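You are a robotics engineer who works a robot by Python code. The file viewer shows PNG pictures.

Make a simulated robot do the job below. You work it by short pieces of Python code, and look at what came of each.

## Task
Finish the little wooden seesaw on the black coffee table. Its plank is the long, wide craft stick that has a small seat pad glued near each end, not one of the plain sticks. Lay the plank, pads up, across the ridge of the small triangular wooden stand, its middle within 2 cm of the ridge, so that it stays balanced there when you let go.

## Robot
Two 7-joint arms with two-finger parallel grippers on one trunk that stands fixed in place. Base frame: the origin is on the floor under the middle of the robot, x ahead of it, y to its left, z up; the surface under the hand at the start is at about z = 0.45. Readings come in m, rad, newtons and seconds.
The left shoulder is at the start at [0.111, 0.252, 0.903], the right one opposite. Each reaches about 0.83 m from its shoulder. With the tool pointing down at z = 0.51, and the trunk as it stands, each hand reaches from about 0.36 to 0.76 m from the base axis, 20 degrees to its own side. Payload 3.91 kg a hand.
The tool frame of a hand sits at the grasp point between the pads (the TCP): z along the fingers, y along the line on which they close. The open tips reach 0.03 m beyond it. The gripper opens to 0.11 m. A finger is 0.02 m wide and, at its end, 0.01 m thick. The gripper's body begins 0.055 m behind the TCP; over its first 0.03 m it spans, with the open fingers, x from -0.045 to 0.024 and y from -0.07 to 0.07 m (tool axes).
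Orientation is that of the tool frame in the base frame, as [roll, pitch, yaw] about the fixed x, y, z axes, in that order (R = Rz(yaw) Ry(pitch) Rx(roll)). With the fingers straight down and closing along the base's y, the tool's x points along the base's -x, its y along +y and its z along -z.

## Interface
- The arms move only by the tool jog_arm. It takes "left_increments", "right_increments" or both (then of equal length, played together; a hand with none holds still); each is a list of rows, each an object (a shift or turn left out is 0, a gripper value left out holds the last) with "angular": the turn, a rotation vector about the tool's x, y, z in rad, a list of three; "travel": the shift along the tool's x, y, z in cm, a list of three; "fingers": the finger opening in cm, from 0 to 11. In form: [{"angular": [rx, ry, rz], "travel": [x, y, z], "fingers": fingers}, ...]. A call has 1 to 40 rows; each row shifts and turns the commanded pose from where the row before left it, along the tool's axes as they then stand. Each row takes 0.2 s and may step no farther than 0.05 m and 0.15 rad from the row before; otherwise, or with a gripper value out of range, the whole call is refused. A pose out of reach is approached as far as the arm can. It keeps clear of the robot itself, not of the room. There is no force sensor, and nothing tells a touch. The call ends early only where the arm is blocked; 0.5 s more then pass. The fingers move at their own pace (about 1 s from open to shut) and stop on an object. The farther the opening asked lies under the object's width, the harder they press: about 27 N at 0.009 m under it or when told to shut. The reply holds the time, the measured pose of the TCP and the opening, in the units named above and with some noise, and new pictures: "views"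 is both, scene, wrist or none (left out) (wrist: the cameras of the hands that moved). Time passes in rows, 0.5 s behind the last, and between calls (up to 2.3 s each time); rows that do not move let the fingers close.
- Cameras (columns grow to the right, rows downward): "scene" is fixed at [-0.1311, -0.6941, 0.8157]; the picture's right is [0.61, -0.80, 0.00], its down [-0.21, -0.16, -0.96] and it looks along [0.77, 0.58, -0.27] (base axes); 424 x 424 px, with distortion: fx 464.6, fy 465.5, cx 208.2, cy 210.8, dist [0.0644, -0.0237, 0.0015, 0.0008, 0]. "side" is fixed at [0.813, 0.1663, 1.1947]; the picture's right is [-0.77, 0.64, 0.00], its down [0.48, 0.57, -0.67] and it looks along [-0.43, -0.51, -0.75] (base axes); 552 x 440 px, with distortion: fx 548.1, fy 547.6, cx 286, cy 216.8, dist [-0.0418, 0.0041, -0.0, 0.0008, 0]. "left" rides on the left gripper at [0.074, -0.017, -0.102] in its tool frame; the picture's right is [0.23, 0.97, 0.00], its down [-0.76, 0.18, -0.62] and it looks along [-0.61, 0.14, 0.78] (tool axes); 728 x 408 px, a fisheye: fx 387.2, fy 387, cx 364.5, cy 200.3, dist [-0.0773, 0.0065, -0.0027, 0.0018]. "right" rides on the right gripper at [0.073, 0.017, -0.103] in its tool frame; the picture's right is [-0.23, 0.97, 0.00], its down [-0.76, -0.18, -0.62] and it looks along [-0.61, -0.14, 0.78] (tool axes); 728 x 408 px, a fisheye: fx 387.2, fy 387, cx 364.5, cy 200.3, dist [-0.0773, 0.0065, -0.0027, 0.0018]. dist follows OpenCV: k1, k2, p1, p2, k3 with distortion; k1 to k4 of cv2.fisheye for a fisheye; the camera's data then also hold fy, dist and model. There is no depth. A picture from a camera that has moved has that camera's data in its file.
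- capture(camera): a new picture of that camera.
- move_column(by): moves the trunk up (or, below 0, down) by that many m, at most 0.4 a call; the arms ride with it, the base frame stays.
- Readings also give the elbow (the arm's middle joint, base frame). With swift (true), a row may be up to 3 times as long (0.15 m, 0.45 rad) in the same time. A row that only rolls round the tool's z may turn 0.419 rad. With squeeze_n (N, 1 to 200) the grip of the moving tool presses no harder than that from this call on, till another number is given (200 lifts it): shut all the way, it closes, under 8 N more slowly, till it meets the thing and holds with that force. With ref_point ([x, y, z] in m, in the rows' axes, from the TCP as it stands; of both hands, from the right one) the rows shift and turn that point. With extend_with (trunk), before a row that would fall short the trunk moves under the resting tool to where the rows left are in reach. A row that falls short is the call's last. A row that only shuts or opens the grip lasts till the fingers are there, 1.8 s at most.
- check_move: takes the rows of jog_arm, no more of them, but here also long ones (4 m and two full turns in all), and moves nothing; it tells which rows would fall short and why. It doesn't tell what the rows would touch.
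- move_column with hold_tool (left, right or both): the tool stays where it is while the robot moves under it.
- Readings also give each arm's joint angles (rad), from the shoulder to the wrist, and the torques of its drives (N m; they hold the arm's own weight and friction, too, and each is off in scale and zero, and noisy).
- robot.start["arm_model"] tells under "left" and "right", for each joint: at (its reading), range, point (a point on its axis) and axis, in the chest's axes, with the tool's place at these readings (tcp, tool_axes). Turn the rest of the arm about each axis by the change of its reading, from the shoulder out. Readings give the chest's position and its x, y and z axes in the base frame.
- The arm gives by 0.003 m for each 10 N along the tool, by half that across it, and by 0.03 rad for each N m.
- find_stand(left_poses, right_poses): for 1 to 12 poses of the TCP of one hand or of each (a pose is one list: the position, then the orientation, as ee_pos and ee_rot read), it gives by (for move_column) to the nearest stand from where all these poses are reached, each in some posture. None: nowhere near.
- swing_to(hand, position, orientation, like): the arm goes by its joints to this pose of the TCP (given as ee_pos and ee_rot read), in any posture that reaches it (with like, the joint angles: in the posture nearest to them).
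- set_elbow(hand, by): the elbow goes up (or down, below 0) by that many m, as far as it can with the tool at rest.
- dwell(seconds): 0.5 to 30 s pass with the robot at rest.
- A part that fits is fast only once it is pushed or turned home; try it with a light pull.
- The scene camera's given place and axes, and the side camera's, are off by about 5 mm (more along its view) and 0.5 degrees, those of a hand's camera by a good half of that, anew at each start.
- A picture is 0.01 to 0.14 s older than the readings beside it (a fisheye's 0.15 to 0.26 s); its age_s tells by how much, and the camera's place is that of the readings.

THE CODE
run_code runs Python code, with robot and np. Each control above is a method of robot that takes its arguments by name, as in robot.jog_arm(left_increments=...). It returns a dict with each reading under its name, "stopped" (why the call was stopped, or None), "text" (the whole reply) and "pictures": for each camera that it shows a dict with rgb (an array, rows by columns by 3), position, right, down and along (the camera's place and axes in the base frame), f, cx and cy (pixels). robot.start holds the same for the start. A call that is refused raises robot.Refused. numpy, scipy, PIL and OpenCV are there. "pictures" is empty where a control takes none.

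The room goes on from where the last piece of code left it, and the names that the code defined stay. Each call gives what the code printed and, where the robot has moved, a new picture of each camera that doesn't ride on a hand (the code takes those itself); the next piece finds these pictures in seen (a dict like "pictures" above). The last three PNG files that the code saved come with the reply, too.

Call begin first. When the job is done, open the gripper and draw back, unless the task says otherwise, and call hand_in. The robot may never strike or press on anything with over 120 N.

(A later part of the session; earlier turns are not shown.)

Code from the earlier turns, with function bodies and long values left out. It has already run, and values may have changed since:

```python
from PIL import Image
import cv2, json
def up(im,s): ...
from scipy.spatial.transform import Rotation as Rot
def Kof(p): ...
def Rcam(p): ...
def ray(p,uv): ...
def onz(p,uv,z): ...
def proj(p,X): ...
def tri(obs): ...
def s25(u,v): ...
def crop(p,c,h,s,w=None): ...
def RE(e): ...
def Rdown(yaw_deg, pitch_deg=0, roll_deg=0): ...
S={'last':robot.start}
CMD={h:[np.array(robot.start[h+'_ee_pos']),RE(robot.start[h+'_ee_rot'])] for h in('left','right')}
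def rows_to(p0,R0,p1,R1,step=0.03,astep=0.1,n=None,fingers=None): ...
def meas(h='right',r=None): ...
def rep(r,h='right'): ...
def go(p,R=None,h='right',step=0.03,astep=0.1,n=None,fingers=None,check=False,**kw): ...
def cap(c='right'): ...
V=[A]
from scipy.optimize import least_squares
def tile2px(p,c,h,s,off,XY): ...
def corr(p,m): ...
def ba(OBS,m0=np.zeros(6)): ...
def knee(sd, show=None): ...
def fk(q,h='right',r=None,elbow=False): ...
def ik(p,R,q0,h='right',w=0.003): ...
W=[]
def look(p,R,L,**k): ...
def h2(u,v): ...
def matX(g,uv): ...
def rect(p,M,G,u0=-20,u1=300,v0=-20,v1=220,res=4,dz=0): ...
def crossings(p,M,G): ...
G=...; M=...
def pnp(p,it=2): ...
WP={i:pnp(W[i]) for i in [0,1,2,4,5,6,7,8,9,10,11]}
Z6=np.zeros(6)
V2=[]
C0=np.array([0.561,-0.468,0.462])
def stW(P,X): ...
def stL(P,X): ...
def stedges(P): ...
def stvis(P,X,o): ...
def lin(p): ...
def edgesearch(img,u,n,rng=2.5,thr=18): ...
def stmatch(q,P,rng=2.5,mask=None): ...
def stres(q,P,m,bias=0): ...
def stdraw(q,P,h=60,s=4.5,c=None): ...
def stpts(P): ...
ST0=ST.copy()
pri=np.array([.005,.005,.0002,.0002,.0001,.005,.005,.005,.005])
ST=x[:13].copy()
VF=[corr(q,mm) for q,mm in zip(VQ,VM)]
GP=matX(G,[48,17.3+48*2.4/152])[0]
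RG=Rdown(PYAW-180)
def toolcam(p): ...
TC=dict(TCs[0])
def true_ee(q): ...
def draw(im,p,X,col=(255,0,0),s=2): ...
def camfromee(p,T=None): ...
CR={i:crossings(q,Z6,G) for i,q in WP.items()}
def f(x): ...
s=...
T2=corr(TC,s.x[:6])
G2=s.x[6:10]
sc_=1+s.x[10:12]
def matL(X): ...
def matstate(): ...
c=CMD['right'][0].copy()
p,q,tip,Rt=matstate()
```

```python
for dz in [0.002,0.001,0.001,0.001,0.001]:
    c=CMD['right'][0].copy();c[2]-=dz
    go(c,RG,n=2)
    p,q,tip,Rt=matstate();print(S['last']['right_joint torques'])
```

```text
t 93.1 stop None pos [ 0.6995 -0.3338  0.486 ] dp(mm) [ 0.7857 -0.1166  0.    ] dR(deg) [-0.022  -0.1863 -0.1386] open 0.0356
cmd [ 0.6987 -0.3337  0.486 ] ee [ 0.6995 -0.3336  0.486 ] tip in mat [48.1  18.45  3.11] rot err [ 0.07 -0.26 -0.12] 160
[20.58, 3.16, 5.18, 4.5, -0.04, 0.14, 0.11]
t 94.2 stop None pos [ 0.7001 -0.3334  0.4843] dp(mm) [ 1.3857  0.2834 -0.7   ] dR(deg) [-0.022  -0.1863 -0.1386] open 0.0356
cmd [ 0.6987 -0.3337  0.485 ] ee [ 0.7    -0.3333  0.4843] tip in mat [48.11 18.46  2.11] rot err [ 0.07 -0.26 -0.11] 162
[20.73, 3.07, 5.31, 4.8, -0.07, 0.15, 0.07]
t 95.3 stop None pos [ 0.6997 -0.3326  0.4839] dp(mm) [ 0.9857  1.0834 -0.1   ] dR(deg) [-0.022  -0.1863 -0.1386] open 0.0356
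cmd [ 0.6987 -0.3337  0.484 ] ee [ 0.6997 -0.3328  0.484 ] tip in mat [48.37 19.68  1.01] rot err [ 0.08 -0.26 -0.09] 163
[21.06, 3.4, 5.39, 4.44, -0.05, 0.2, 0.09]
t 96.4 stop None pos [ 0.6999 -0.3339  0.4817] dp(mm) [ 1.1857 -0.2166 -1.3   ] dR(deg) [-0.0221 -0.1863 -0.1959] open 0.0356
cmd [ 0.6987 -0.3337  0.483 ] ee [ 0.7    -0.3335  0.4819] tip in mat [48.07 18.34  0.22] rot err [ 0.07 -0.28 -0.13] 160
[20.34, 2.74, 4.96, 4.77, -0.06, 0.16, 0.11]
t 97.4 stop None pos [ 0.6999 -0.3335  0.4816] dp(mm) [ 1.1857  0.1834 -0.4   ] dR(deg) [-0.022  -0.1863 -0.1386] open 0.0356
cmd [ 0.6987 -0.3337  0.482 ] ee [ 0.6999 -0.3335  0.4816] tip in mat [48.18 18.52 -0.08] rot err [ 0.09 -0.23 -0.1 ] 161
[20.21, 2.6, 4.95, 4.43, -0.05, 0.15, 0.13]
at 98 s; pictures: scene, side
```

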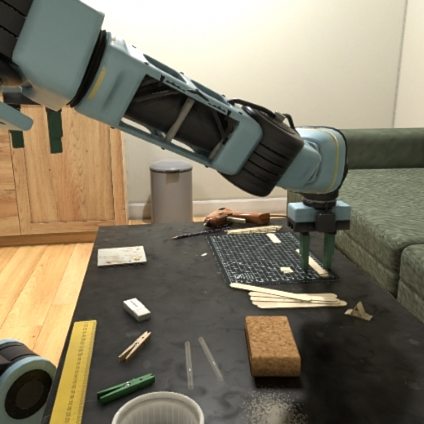

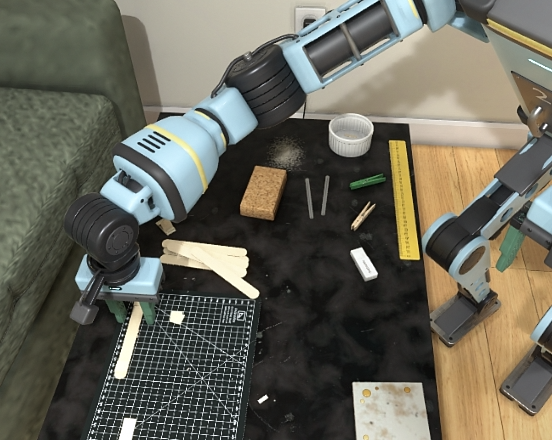

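```python
c=CMD['right'][0].copy();c[2]=0.4836;c[:2]+=matX(G,[0,-0.3])[0][:2]-G[:2]
go(c,RG,n=2)
p0,q0_,tip,Rt=matstate()
r=robot.jog_arm(right_increments=[{'fingers':2.6},{},{}],squeeze_n=6);S['last']=r;print(r['right_opening'])
r=robot.jog_arm(right_increments=[{'fingers':0}]+[{}]*8,squeeze_n=6);S['last']=r;print(r['right_opening'])
p1,q1_,tip,Rt=matstate();print(S['last']['right_opening'])
Image.fromarray(np.hstack([up(p0['rgb'][:260,270:470],4),up(p1['rgb'][:260,270:470],4)])).save('a.png')
```

```text
t 98.6 stop None pos [ 0.7    -0.3337  0.484 ] dp(mm) [1.0745 0.1965 0.4   ] dR(deg) [-0.022  -0.1863 -0.1386] open 0.0356
cmd [ 0.6989 -0.3339  0.4836] ee [ 0.7001 -0.3338  0.4841] tip in mat [48.18 18.8   0.8 ] rot err [ 0.08 -0.25 -0.1 ] 161
0.027
0.0169
cmd [ 0.6989 -0.3339  0.4836] ee [ 0.7001 -0.3339  0.4842] tip in mat [48.13 18.64  0.93] rot err [ 0.08 -0.26 -0.11] 164
0.0169
at 103 s; pictures: scene, side, a.png
```

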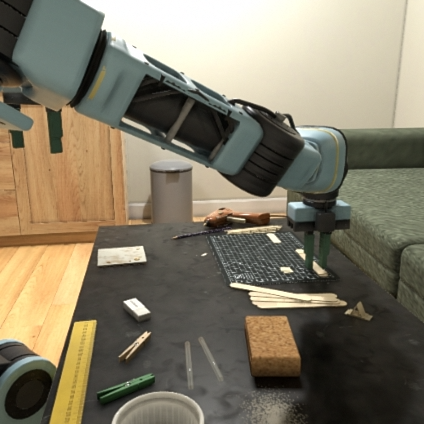

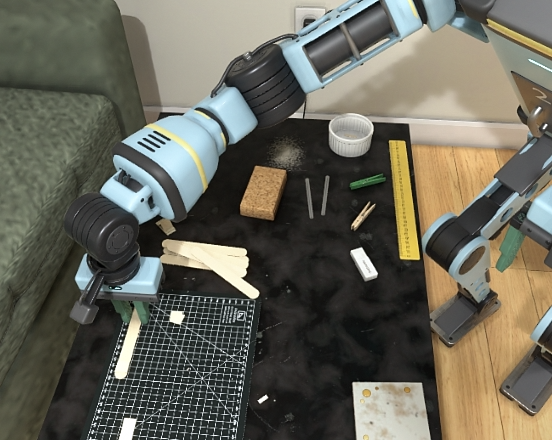

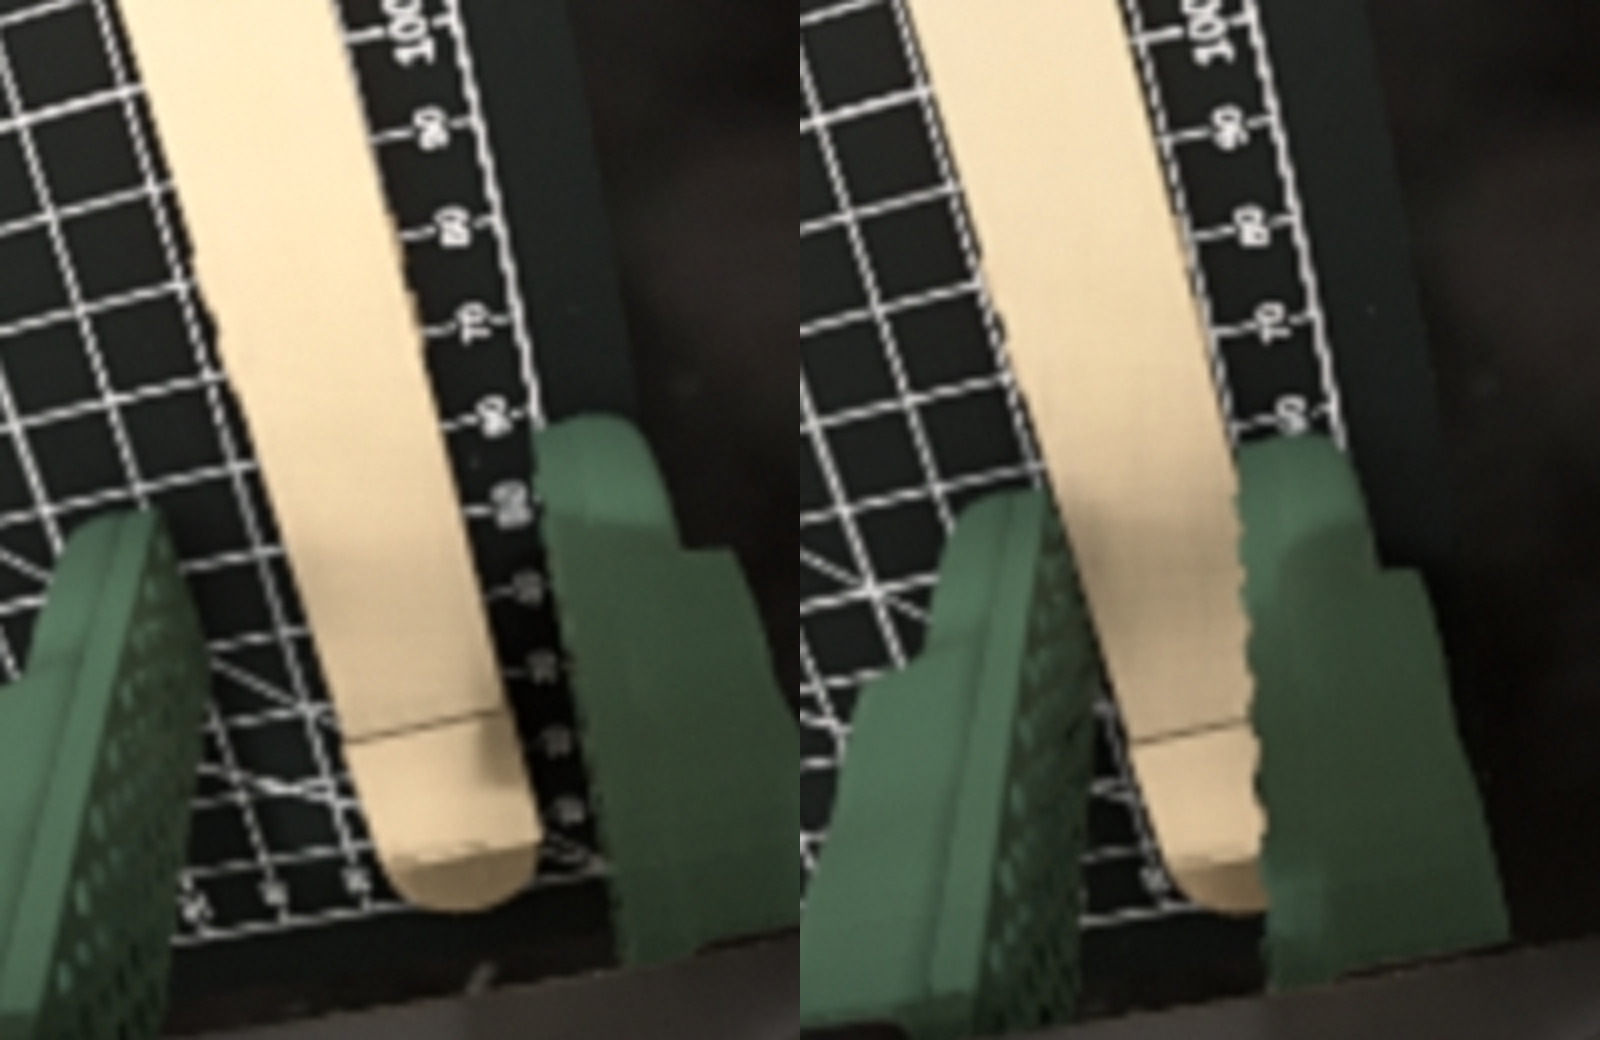

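```python
c=CMD['right'][0].copy();c[2]+=0.008
go(c,RG,step=0.002)
p2=cap()
c[2]+=0.04
go(c.copy(),RG,step=0.008)
p3,q3_,tip,Rt=matstate();print(S['last']['right_opening'])
Image.fromarray(np.hstack([up(p2['rgb'][:260,270:470],4),up(p3['rgb'][:260,270:470],4)])).save('a.png')
```

```text
t 104.7 stop None pos [ 0.6987 -0.3349  0.4915] dp(mm) [-0.2255 -1.0035 -0.1   ] dR(deg) [-0.0221 -0.1863 -0.1959] open 0.0169
t 106.0 stop None pos [ 0.6993 -0.3335  0.5319] dp(mm) [0.3745 0.3965 0.3   ] dR(deg) [-0.022  -0.1863 -0.1386] open 0.0169
cmd [ 0.6989 -0.3339  0.5316] ee [ 0.6994 -0.3334  0.532 ] tip in mat [48.06 18.96 48.46] rot err [ 0.05 -0.25 -0.12] 146
0.0169
at 107 s; pictures: scene, side, a.png
```

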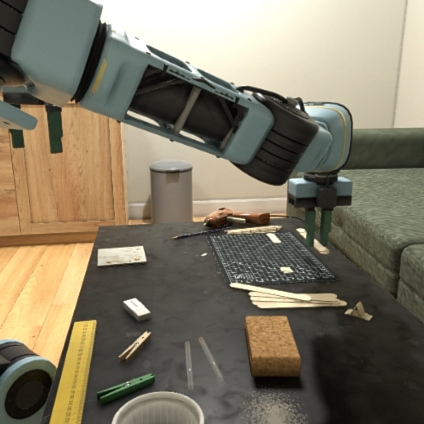

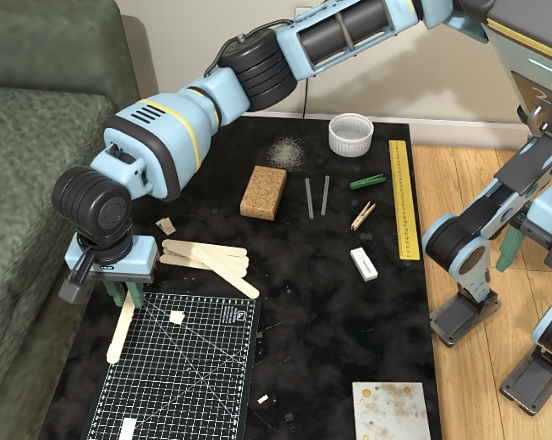

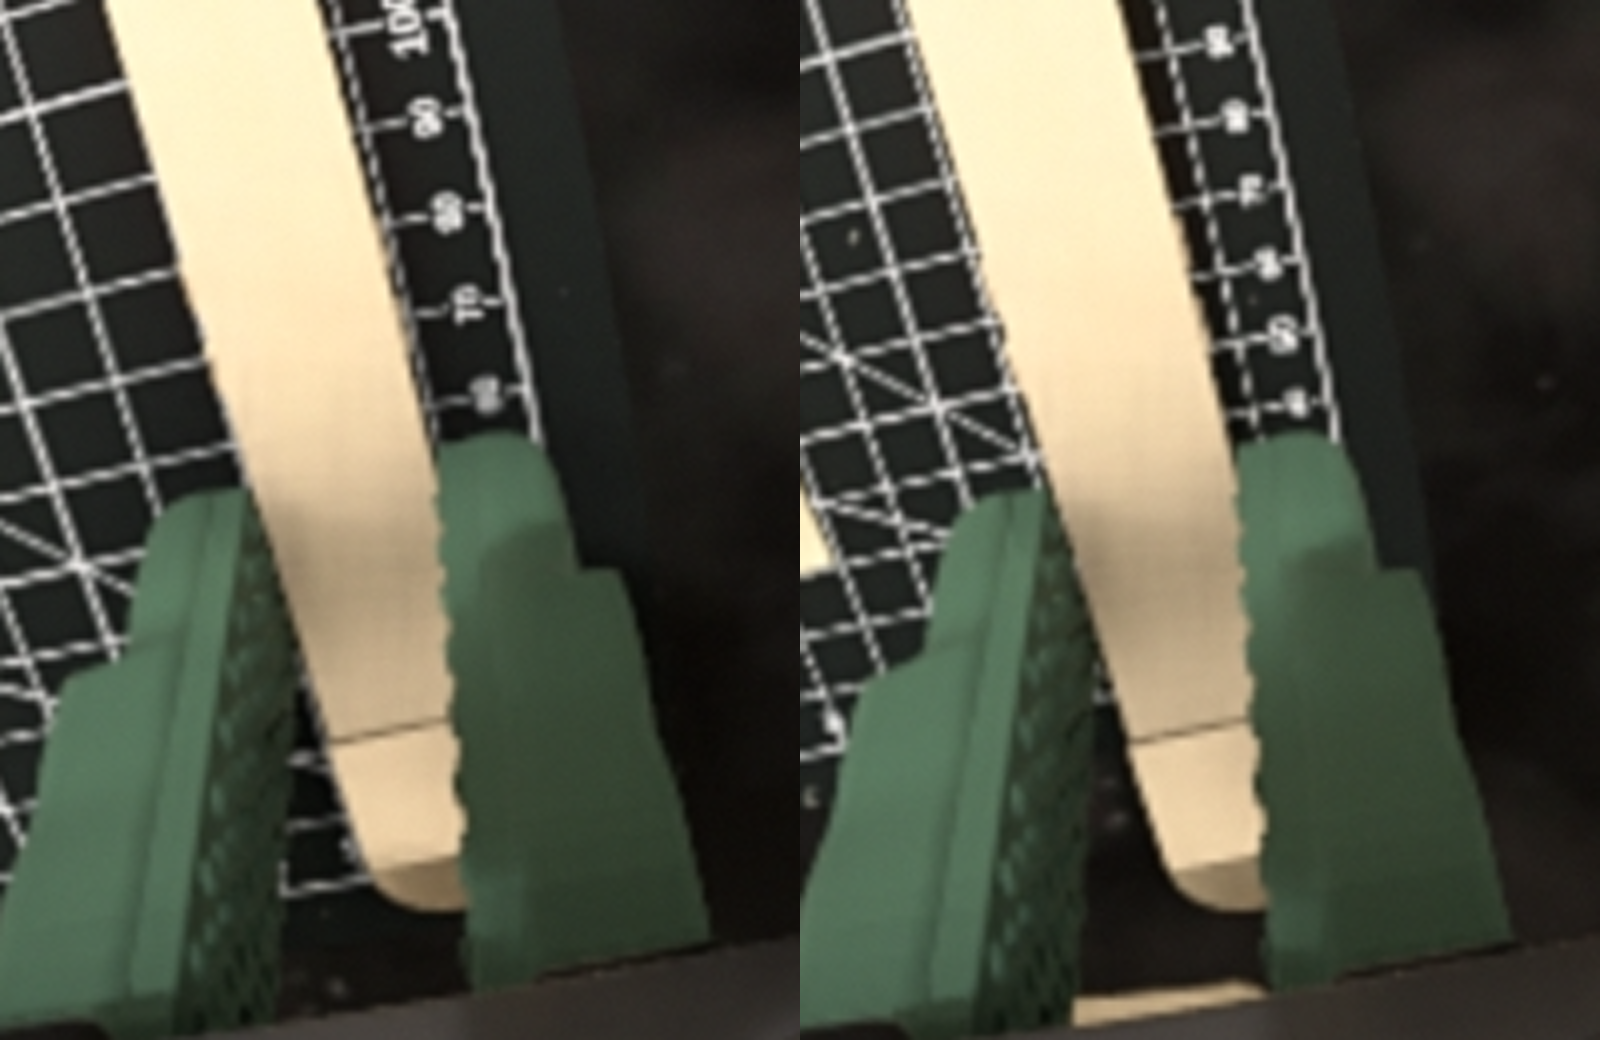

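```python
SYAW=np.degrees(ST[3]);RS=Rdown(SYAW-90);print(SYAW)
go([0.66,-0.39,0.55],Rdown(-115),step=0.015,astep=0.06)
go([0.594,-0.496,0.53],RS,step=0.015,astep=0.06)
S['last']=robot.dwell(seconds=0.5)
p4=cap();sd=cap('side');sc=cap('scene')
Image.fromarray(up(p4['rgb'],2)).save('a.png')
Image.fromarray(np.hstack([crop(sd,(140,330),55,6),crop(sc,(360,290),55,6)])).save('b.png')
Image.fromarray(up(p4['rgb'][:260,200:470],4)).save('c.png')
```

```text
1.8050395061767288
t 108.2 stop None pos [ 0.6595 -0.3909  0.5512] dp(mm) [-0.5 -0.9  1.2] dR(deg) [-0.0144 -0.0307 -0.2558] open 0.0169
t 110.4 stop None pos [ 0.5919 -0.4951  0.5315] dp(mm) [-2.1  0.9  1.5] dR(deg) [ 0.176  -0.1437 -0.4185] open 0.0169
at 111 s; pictures: scene, side, a.png, b.png, c.png
```

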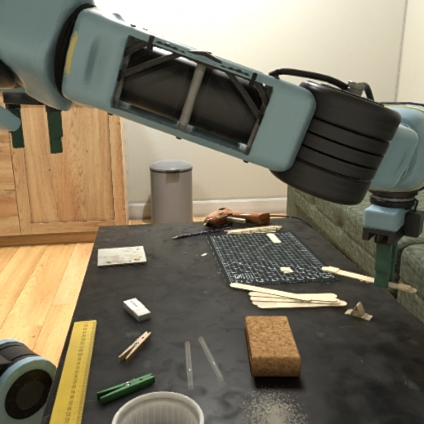

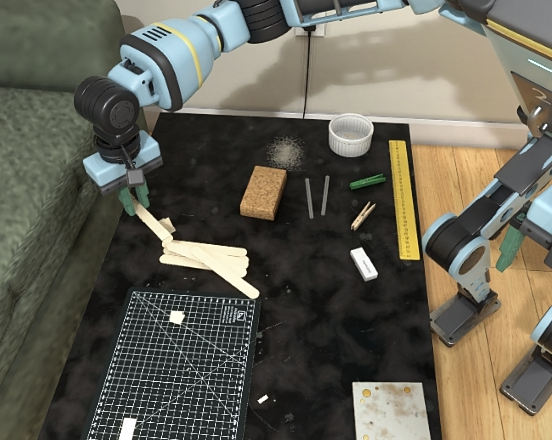

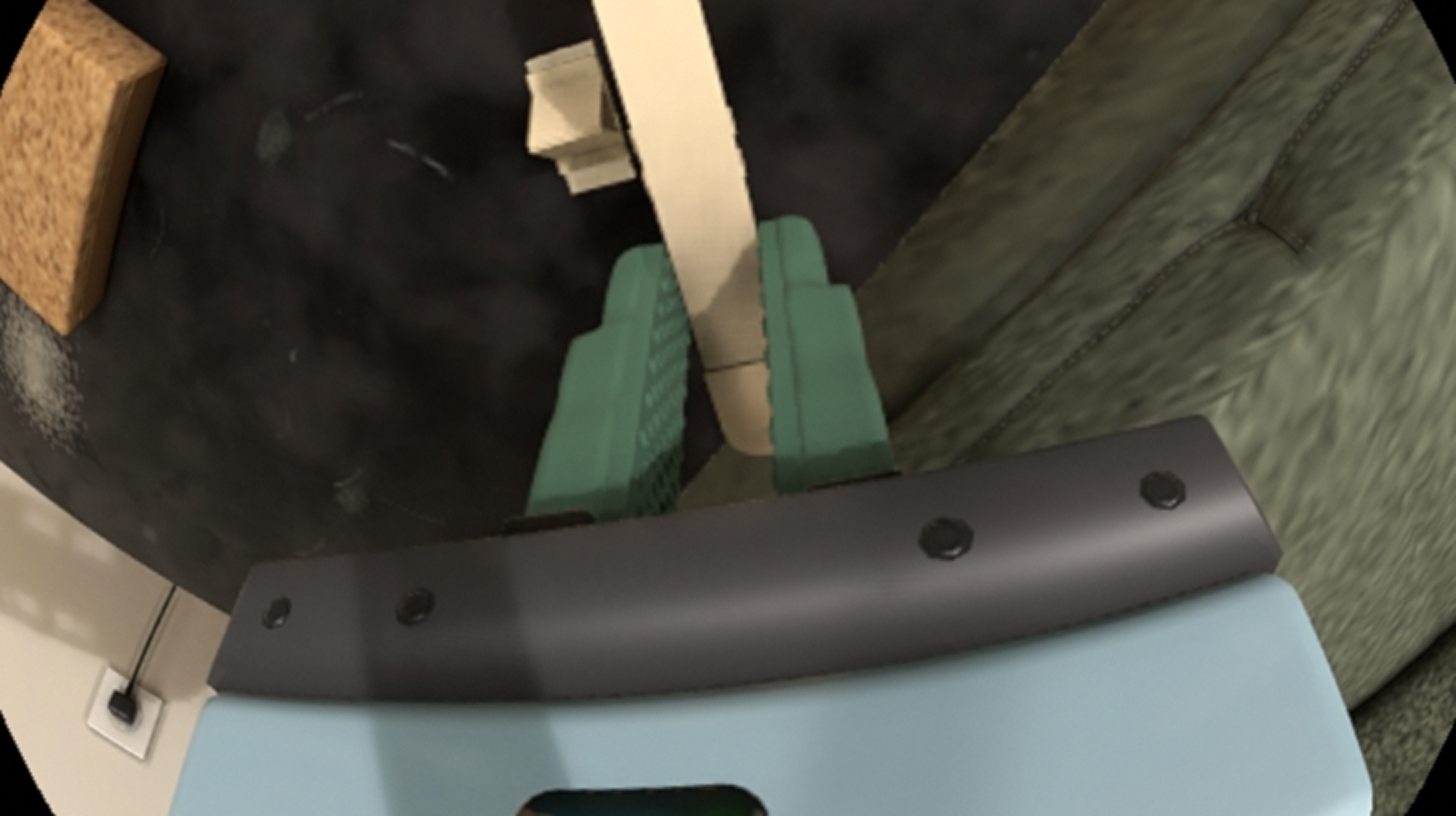

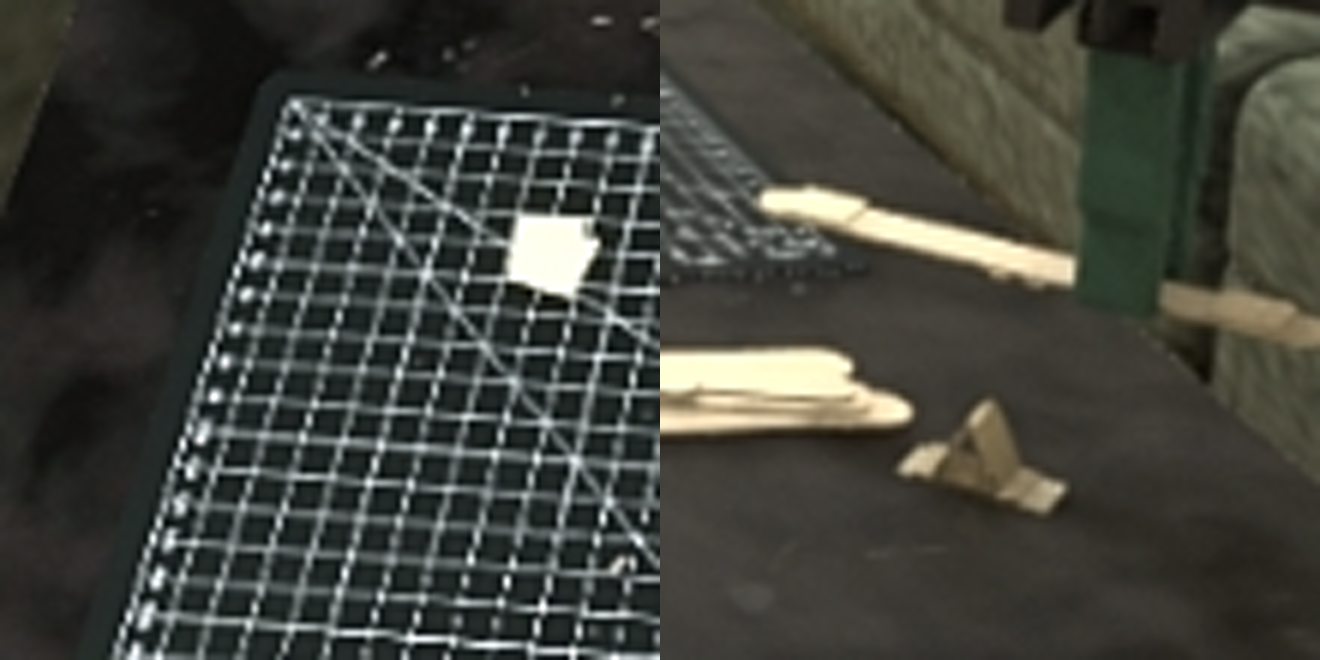

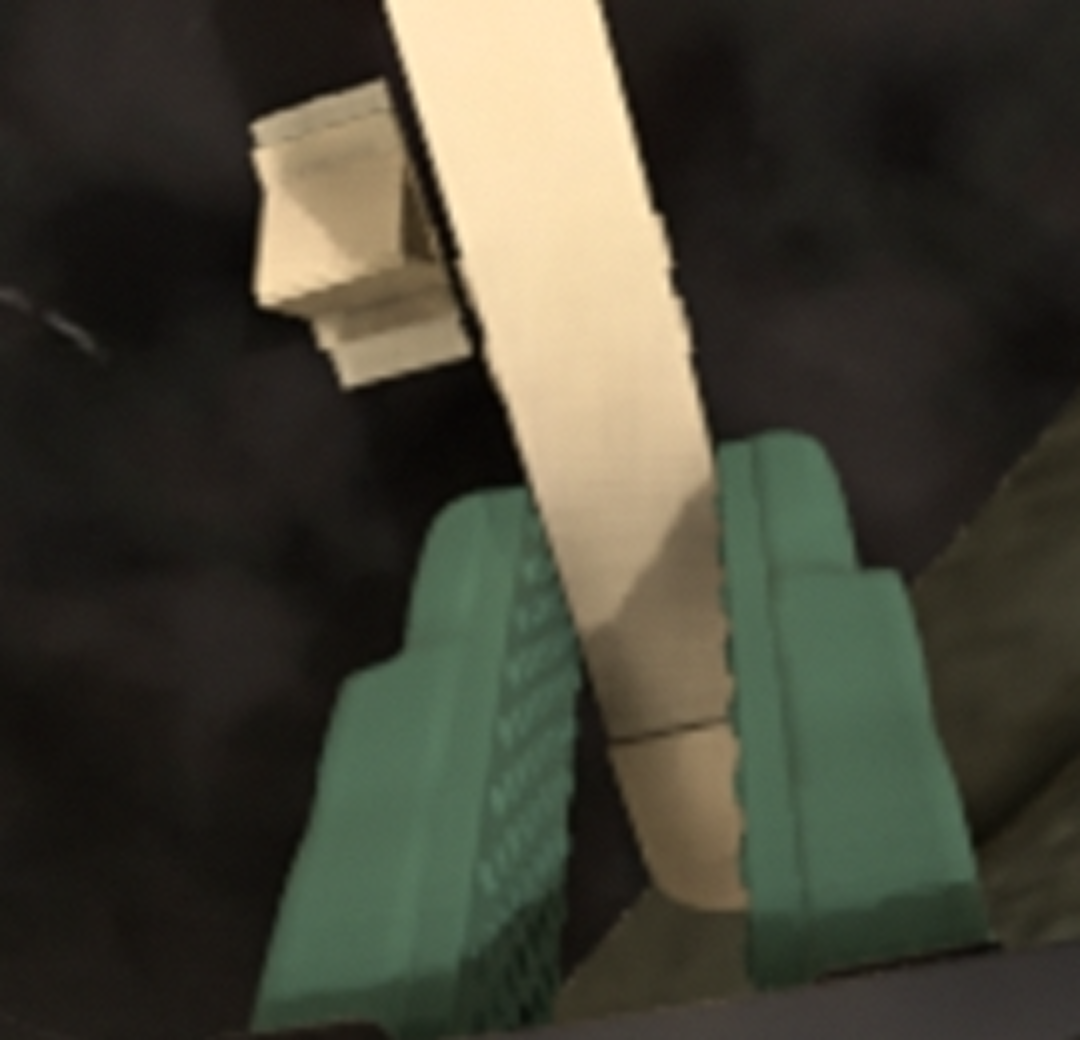

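```python
def avgcap(n=4):
    ps=[cap() for _ in range(n)];p=ps[-1];p['rgb']=np.clip(np.mean([a['rgb'] for a in ps],0)+.5,0,255).astype(np.uint8);return p
p5=avgcap(6)
def withpose(p,q):
    a=dict(q);a['rgb']=p['rgb'];a.pop('lin',None);return a
QG=q1_   # camera pose at the grasp, in the mat's (G) frame
a=withpose(p5,QG)
im=rect(a,Z6,G,55,100,5,33,res=30,dz=0.0016)[0].copy()
for u in range(55,100): cv2.line(im,((u-55)*30,0),((u-55)*30,25 if u%5==0 else 10),(255,0,0),1)
Image.fromarray(im).save('a.png')
def plankedges(a,dz=0.0032,us=np.arange(60,103,0.25)):
    out=[]
    for v0 in(9.8,28.2):
        X=matX(G,np.c_[us,v0+(us-76)*0.0166]);X[:,2]+=dz;X2=matX(G,np.c_[us,v0+0.1+(us-76)*0.0166]);X2[:,2]+=dz
        u=proj(a,X);n=proj(a,X2)-u;k=np.linalg.norm(n,axis=1)/0.1;n/=np.linalg.norm(n,axis=1)[:,None]
        d,ok,g=edgesearch(lin(a),u,n,4.5);out.append(np.where(ok,v0+(us-76)*0.0166+d/k,np.nan))
    return us,out
us,(e0,e1)=plankedges(a)
sel=((us<67)|(us>86))
for e in(e0,e1):
    k=sel&np.isfinite(e);c=np.polyfit(us[k]-76,e[k],1);print(np.degrees(c[0]),c[1],np.std(e[k]-np.polyval(c,us[k]-76)))
import matplotlib;matplotlib.use('Agg');import matplotlib.pyplot as plt
plt.figure(figsize=(14,5));plt.plot(us,-(e0-9.8-(us-76)*.0166),label='-v');plt.plot(us,e1-28.2-(us-76)*.0166,label='+v');plt.xticks(range(60,104));plt.grid();plt.legend();plt.savefig('b.png')
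```

```text
0.563909399469874 10.456515918086124 0.0685532004891539
0.6149084803509388 28.27942216884684 0.04470270247976705
Traceback (most recent call last):
  File "code37", line 23, in <module>
    import matplotlib;matplotlib.use('Agg');import matplotlib.pyplot as plt
    ^^^^^^^^^^^^^^^^^
ModuleNotFoundError: No module named 'matplotlib'
at 111 s; pictures: a.png
```

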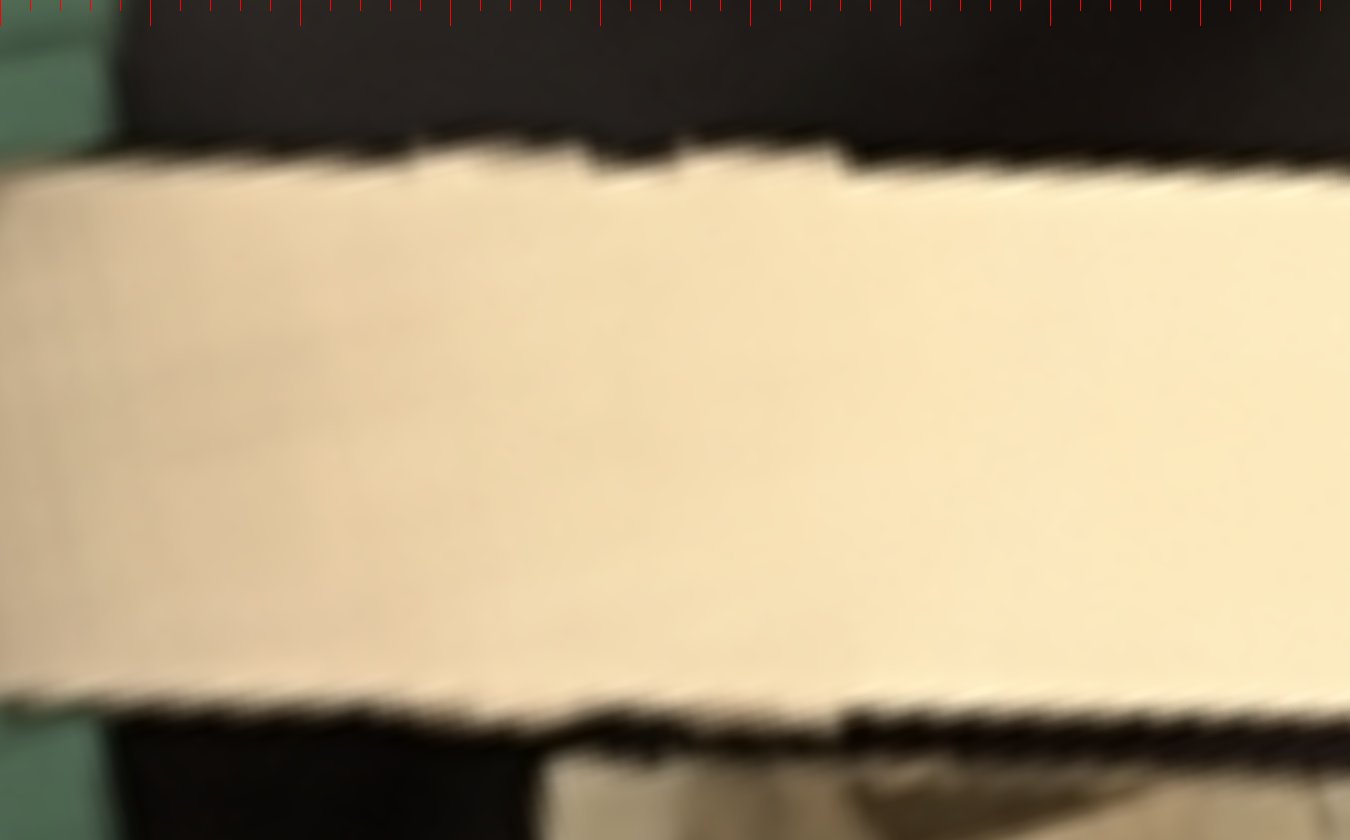

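```python
both=[]
for name,p in [('V0',V[0]),('V6',V[6]),('V4',V[4]),('V20',V2[0]),('V21',V2[1])]+[('W%d'%i,W[i]) for i in range(12)]:
    q=corr(p,M);u=proj(q,C0)[0]
    if not(15<u[0]<713 and 15<u[1]<300): continue
    try: q=pnp(p,3)
    except Exception as e: print(name,'fail');continue
    print(name,np.round(proj(q,C0)[0]),q['n'],round(q['rms'],2));both.append((name,q))
ims=[stdraw(q,ST,40,5) for n,q in both]
while len(ims)%4: ims.append(np.zeros_like(ims[0]))
Image.fromarray(np.vstack([np.hstack(ims[i:i+4]) for i in range(0,len(ims),4)])).save('a.png')
```

```text
V0 [378.  85.] 172 0.53
V6 [348.  40.] 19 0.25
V4 fail
V20 [330.  51.] 79 0.18
V21 [389.  80.] 137 0.15
W2 [ 62. 177.] 88 0.07
W3 fail
W4 [ 29. 181.] 62 0.12
W7 [132. 190.] 198 0.15
W8 [23. 73.] 250 0.14
W10 [695.  79.] 216 0.22
at 111 s; pictures: a.png
```

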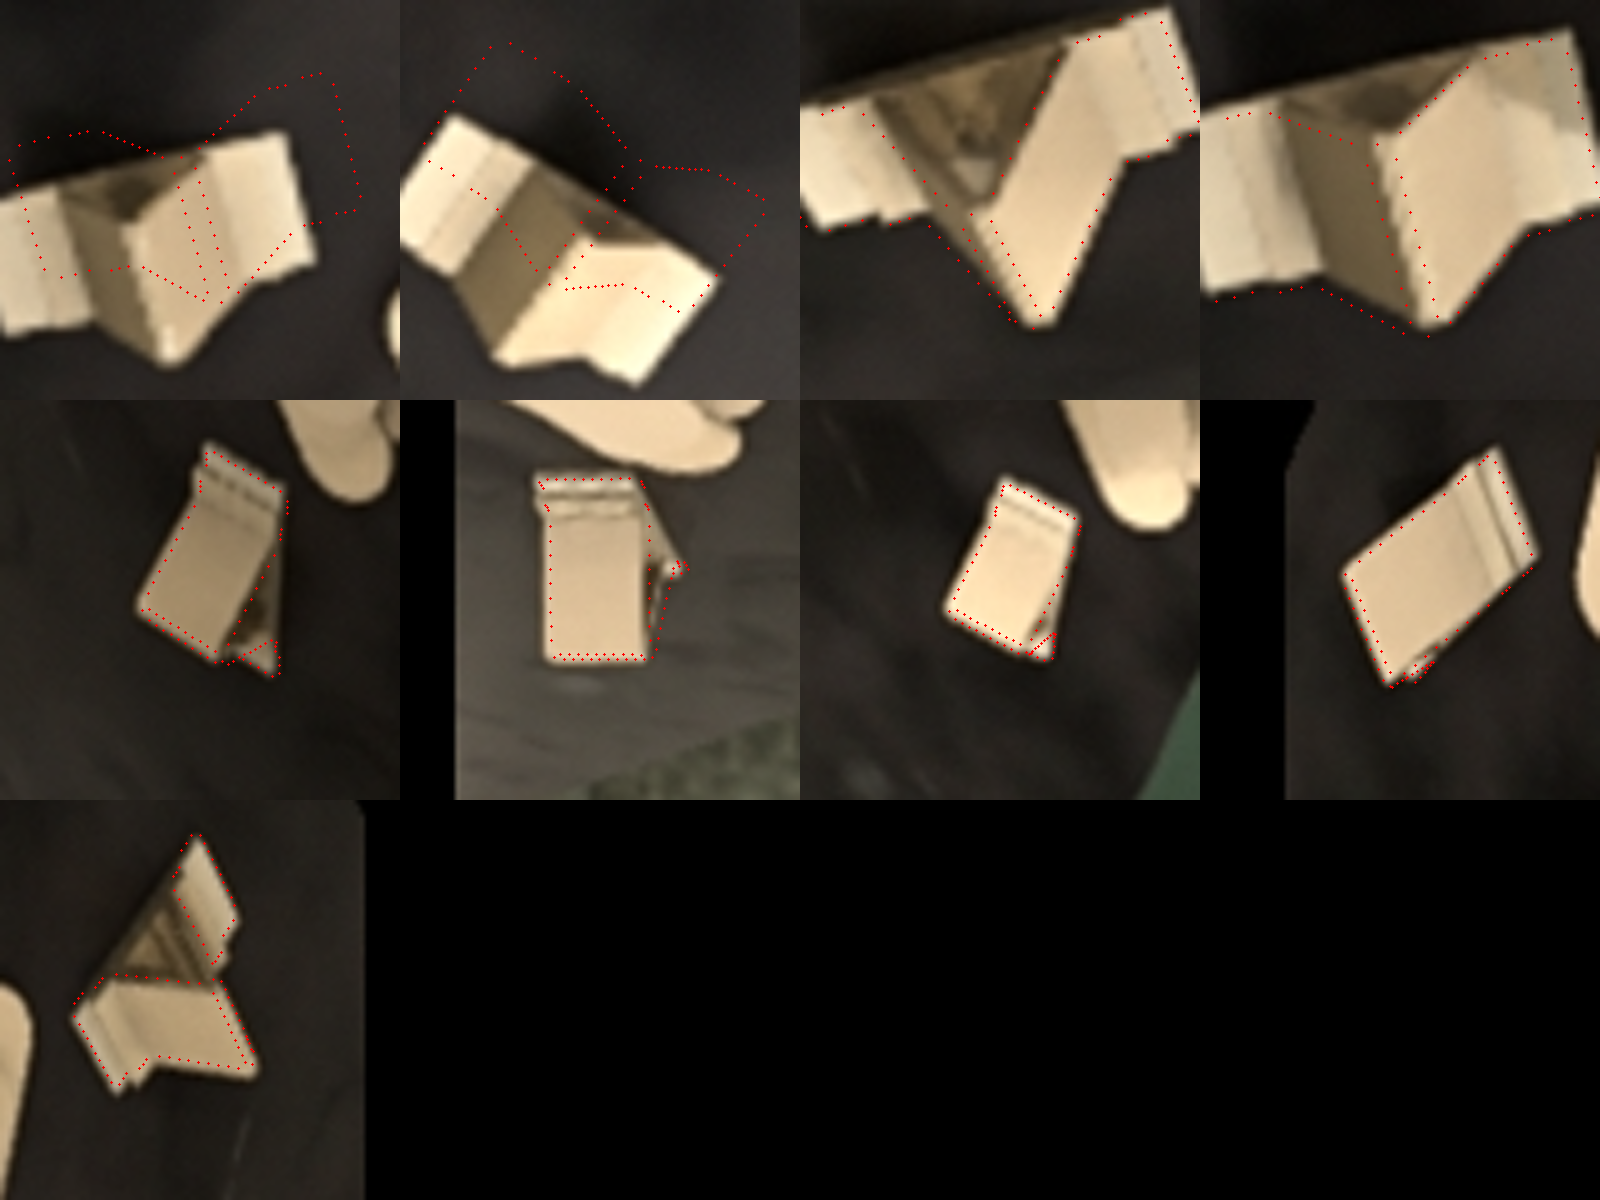

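```python
BQ=[q for n,q in both if n not in('V0','V6')]
BC=[crossings(q,Z6,G) for q in BQ];BX=[matX(G,c[:,:2]) for c in BC]
CQ=[VF[i] for i in range(12) if i not in(5,6)]
ALL=BQ+CQ;nb=len(BQ)
x=np.r_[ST,0.3*0.001,np.zeros(6*len(ALL))]
from scipy.sparse import lil_matrix
sigC=np.array([.003]*3+[.003]*3)
for it in range(3):
    P=x[:13];m=x[14:].reshape(-1,6);MT=[stmatch(corr(q,mm),P,2.5 if it==0 else 1.75) for q,mm in zip(ALL,m)]
    def f(x):
        P=x[:13];m=x[14:].reshape(-1,6);Q=[corr(q,mm) for q,mm in zip(ALL,m)]
        return np.concatenate([stres(q,P,mt,x[13]*1000)/0.3 for q,mt in zip(Q,MT)]+[(proj(q,X)-c[:,2:]).ravel()/0.2 for q,X,c in zip(Q,BX,BC)]+[(m[nb:]/sigC).ravel(),(P-ST0)[4:]/pri*3])
    s=least_squares(f,x,x_scale=0.001,loss='soft_l1',max_nfev=15);x=s.x;print(np.round(x[:14]*1000,2),np.sqrt(np.mean(s.fun**2)))
sdv=np.sqrt(np.diag(np.linalg.inv(s.jac.T@s.jac)));print(np.round(sdv[:14]*1000,2))
ST2=x[:13].copy();BIAS=x[13]*1000;AF=[corr(q,mm) for q,mm in zip(ALL,x[14:].reshape(-1,6))]
print([round(float(np.std(stres(q,ST2,mt,BIAS))),2) for q,mt in zip(AF,MT)])
print('ridge above mat top',1000*(ST2[2]+ST2[11]-G[2]))
ims=[stdraw(q,ST2,50,4) for q in AF[:12]]
Image.fromarray(np.vstack([np.hstack(ims[i:i+4]) for i in (0,4,8)])).save('a.png')
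```

```text
[ 560.82 -468.97  451.14   30.75   39.08   17.94   28.      1.3     1.58
   19.87    1.74   19.28    1.34    0.33] 1.5593266361869351
[ 560.76 -468.92  451.18   30.64   38.91   17.75   28.      1.3     1.59
   19.83    1.69   19.19    1.36    0.41] 1.226304153262849
[ 560.75 -468.91  451.19   30.96   38.86   17.69   28.      1.3     1.59
   19.84    1.68   19.17    1.36    0.44] 1.2106917869447567
[0.04 0.06 0.07 1.11 0.08 0.06 0.07 0.07 0.03 0.08 0.06 0.06 0.02 0.04]
[0.42, 0.33, 0.46, 0.46, 0.58, 0.66, 0.49, 0.32, 0.41, 0.65, 0.4, 0.48, 0.52, 0.51, 0.49, 0.49, 0.41]
ridge above mat top 17.622827863617463
at 111 s; pictures: a.png
```

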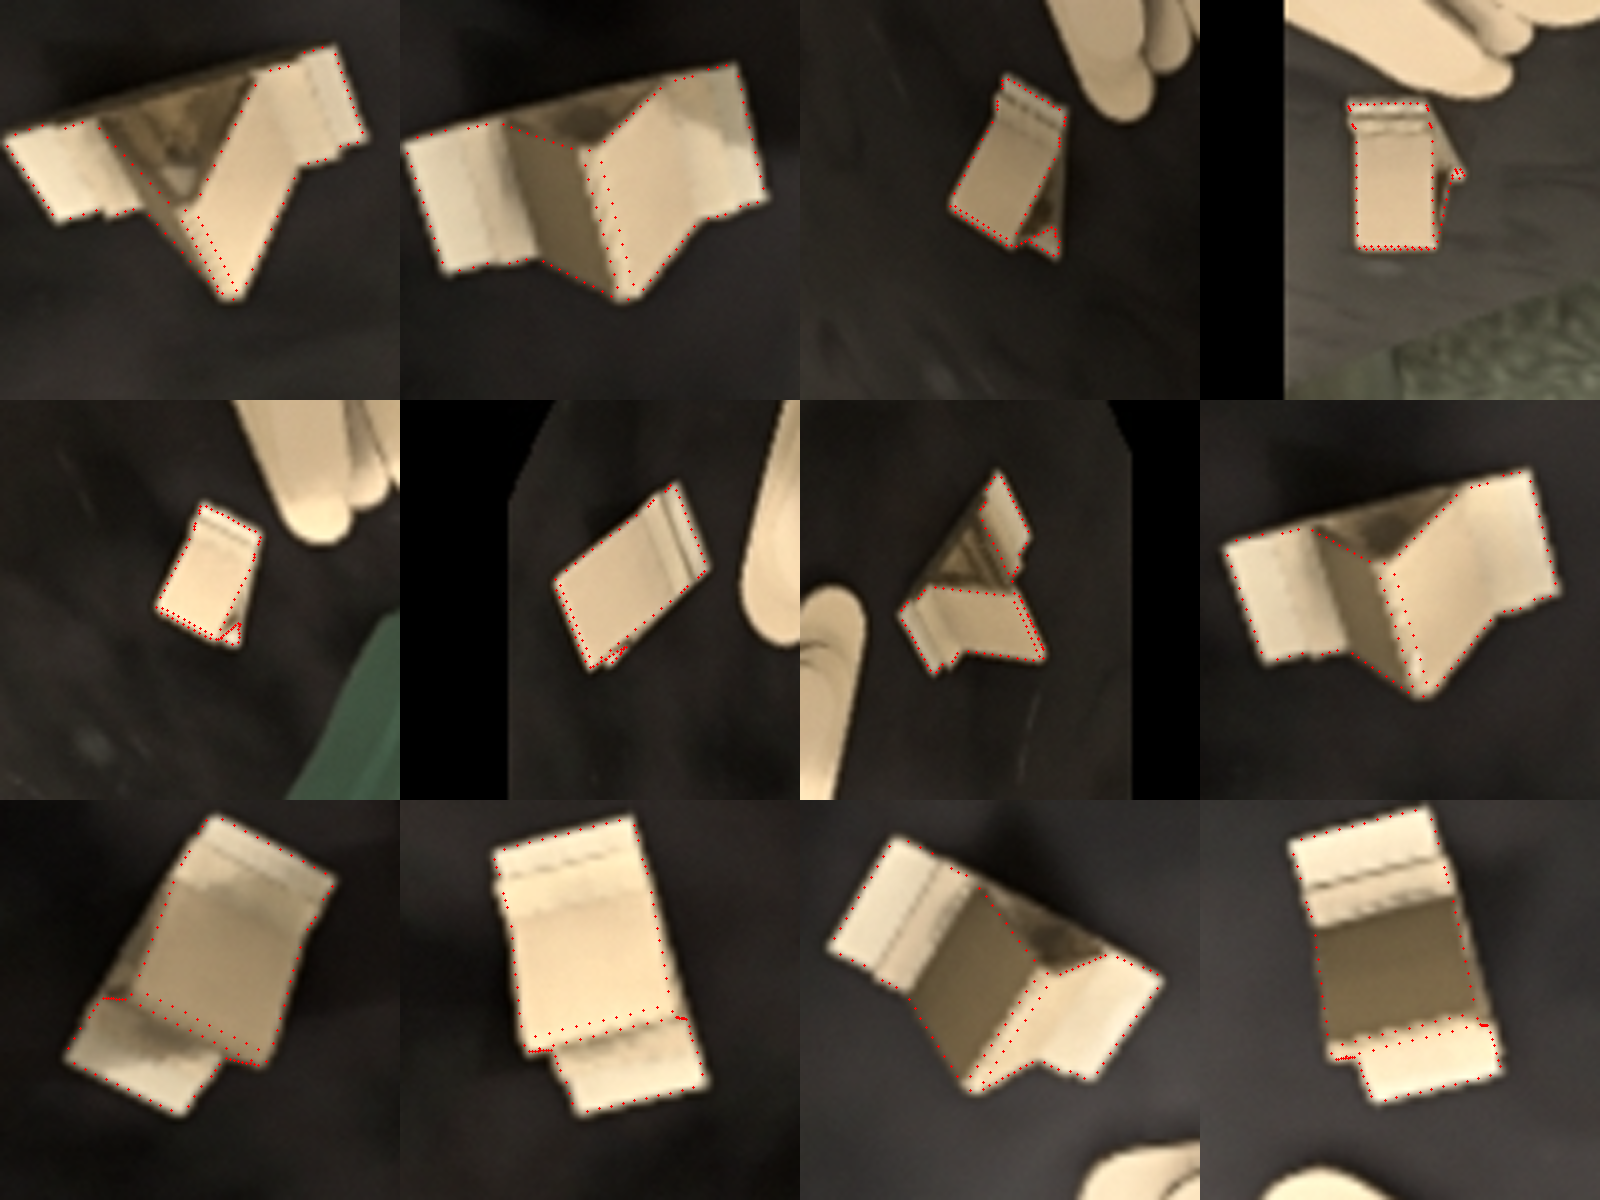

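```python
ST=ST2
th=G[3]+np.radians(0.59)
N_w=matX(G,[76.03,19.37])[0]
A_w=np.array([[np.cos(th),-np.sin(th),0],[np.sin(th),np.cos(th),0],[0,0,1]])  # along, lateral(+v), up
N_c=Rcam(QG).T@(N_w-QG['position']);A_c=Rcam(QG).T@A_w
def plankW(q,X): 
    return q['position']+(N_c+np.atleast_2d(X)@A_c.T)@Rcam(q).T
# occlusion mask in the picture: plank + fingers
mk=np.zeros((408,728),np.uint8)
def poly(X): return np.round(proj(QG,plankW(QG,X))*16).astype(np.int32)
ss=np.linspace(-0.076,0.04,30)
cv2.fillPoly(mk,[poly(np.array([[s,-0.0098,0.002] for s in ss]+[[s,0.0098,0.003] for s in ss[::-1]]))],1,shift=4)
g=p5['rgb'].astype(int);mk|=((g[...,1]-g[...,0]>15)&(g[...,1]>60)).astype(np.uint8)
mk=cv2.dilate(mk,np.ones((5,5),np.uint8))
def maskf(u,X):
    ui=np.clip(np.round(u).astype(int),0,[727,407]);return mk[ui[:,1],ui[:,0]]==0
def camfrom(pe,Re,p):
    q=dict(p);q['position']=pe+Re@TC['position'];q['right'],q['down'],q['along']=(Re@Rcam(TC)).T;return q
def shiftq(q,m):
    # rotate about the ridge, then shift (base axes)
    c=stW(ST,[0,ST[12],ST[11]])[0];D=Rot.from_rotvec(m[3:6]).as_matrix();a=dict(q)
    a['position']=c+D@(q['position']-c)+m[:3];a['right'],a['down'],a['along']=(D@Rcam(q)).T;return a
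def stfit(p,m0=np.zeros(6),sg=np.array([.003,.003,.003,.002,.002,.01]),rngs=(5,3,1.75,1.75),mask=maskf):
    lin(p);q0=camfrom(p['cmd'][0],p['ee'][1],p);m=m0.copy()
    for rng in rngs:
        mt=stmatch(shiftq(q0,m),ST,rng,mask)
        s=least_squares(lambda m:np.r_[stres(shiftq(q0,m),ST,mt,BIAS)/0.3,(m-np.r_[m0[:3],0,0,m0[5]])/sg],m,x_scale=0.001,loss='soft_l1');m=s.x
    sd=np.sqrt(np.diag(np.linalg.inv(s.jac.T@s.jac)))
    return shiftq(q0,m),m,sd,len(mt[0]),np.std(stres(shiftq(q0,m),ST,mt,BIAS))
def relstate(q):
    n=stL(ST,plankW(q,[0,0,0]))[0]-[0,ST[12],ST[11]]
    d=stL(ST,plankW(q,[1,0,0]))[0]-stL(ST,plankW(q,[0,0,0]))[0];l=stL(ST,plankW(q,[0,1,0]))[0]-stL(ST,plankW(q,[0,0,0]))[0]
    return 1000*n,np.degrees([np.arctan2(-d[0],d[1]),np.arcsin(d[2]),np.arcsin(l[2])])
def show(q,h=75,s=7):
    c=np.round(proj(q,plankW(q,[0,0,0]))[0])+[15,8];im=stdraw(q,ST,h,s,c)
    for u in proj(q,plankW(q,[[a,b,0.0016] for a in(-.0071,-.00165,.00165,.0071) for b in(-.0095,.0095)])): cv2.circle(im,tuple(int(round(v)) for v in (u-c+h+.5)*s-.5),2,(0,0,255),-1)
    return im
LOG=[]
def state(m0=np.zeros(6),**k):
    S['last']=robot.dwell(seconds=0.5);p=avgcap(3);q,m,sd,n,rms=stfit(p,m0,**k);a,b=relstate(q)
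    print('cmd',p['cmd'][0],'m',np.round(m*1000,2),'sd',np.round(sd*1000,2),n,'%.2f'%rms,'\n   notch-ridge mm',np.round(a,2),'yaw,pitch,roll',np.round(b,2));LOG.append((p,q,m));return p,q,m,a,b
go([0.5396,-0.4963,0.53],RS,step=0.015)
go([0.5396,-0.4963,0.5055],RS,step=0.006)
p,q,m,a,b=state()
Image.fromarray(show(q)).save('a.png')
```

```text
t 112.0 stop None pos [ 0.5397 -0.4941  0.5323] dp(mm) [0.1 2.2 2.3] dR(deg) [ 0.1174 -0.0876 -0.0173] open 0.0169
t 113.3 stop None pos [ 0.5408 -0.4963  0.5051] dp(mm) [ 1.2  0.  -0.4] dR(deg) [ 0.1156 -0.0303 -0.0172] open 0.0169
cmd [ 0.5396 -0.4963  0.5055] m [-0.47  1.14 -0.64 -1.15 -1.63  2.79] sd [0.04 0.08 0.24 1.84 2.34 2.48] 93 0.42 
   notch-ridge mm [-22.75   0.97   3.48] yaw,pitch,roll [-0.07 -0.19  0.  ]
at 114 s; pictures: scene, side, a.png
```

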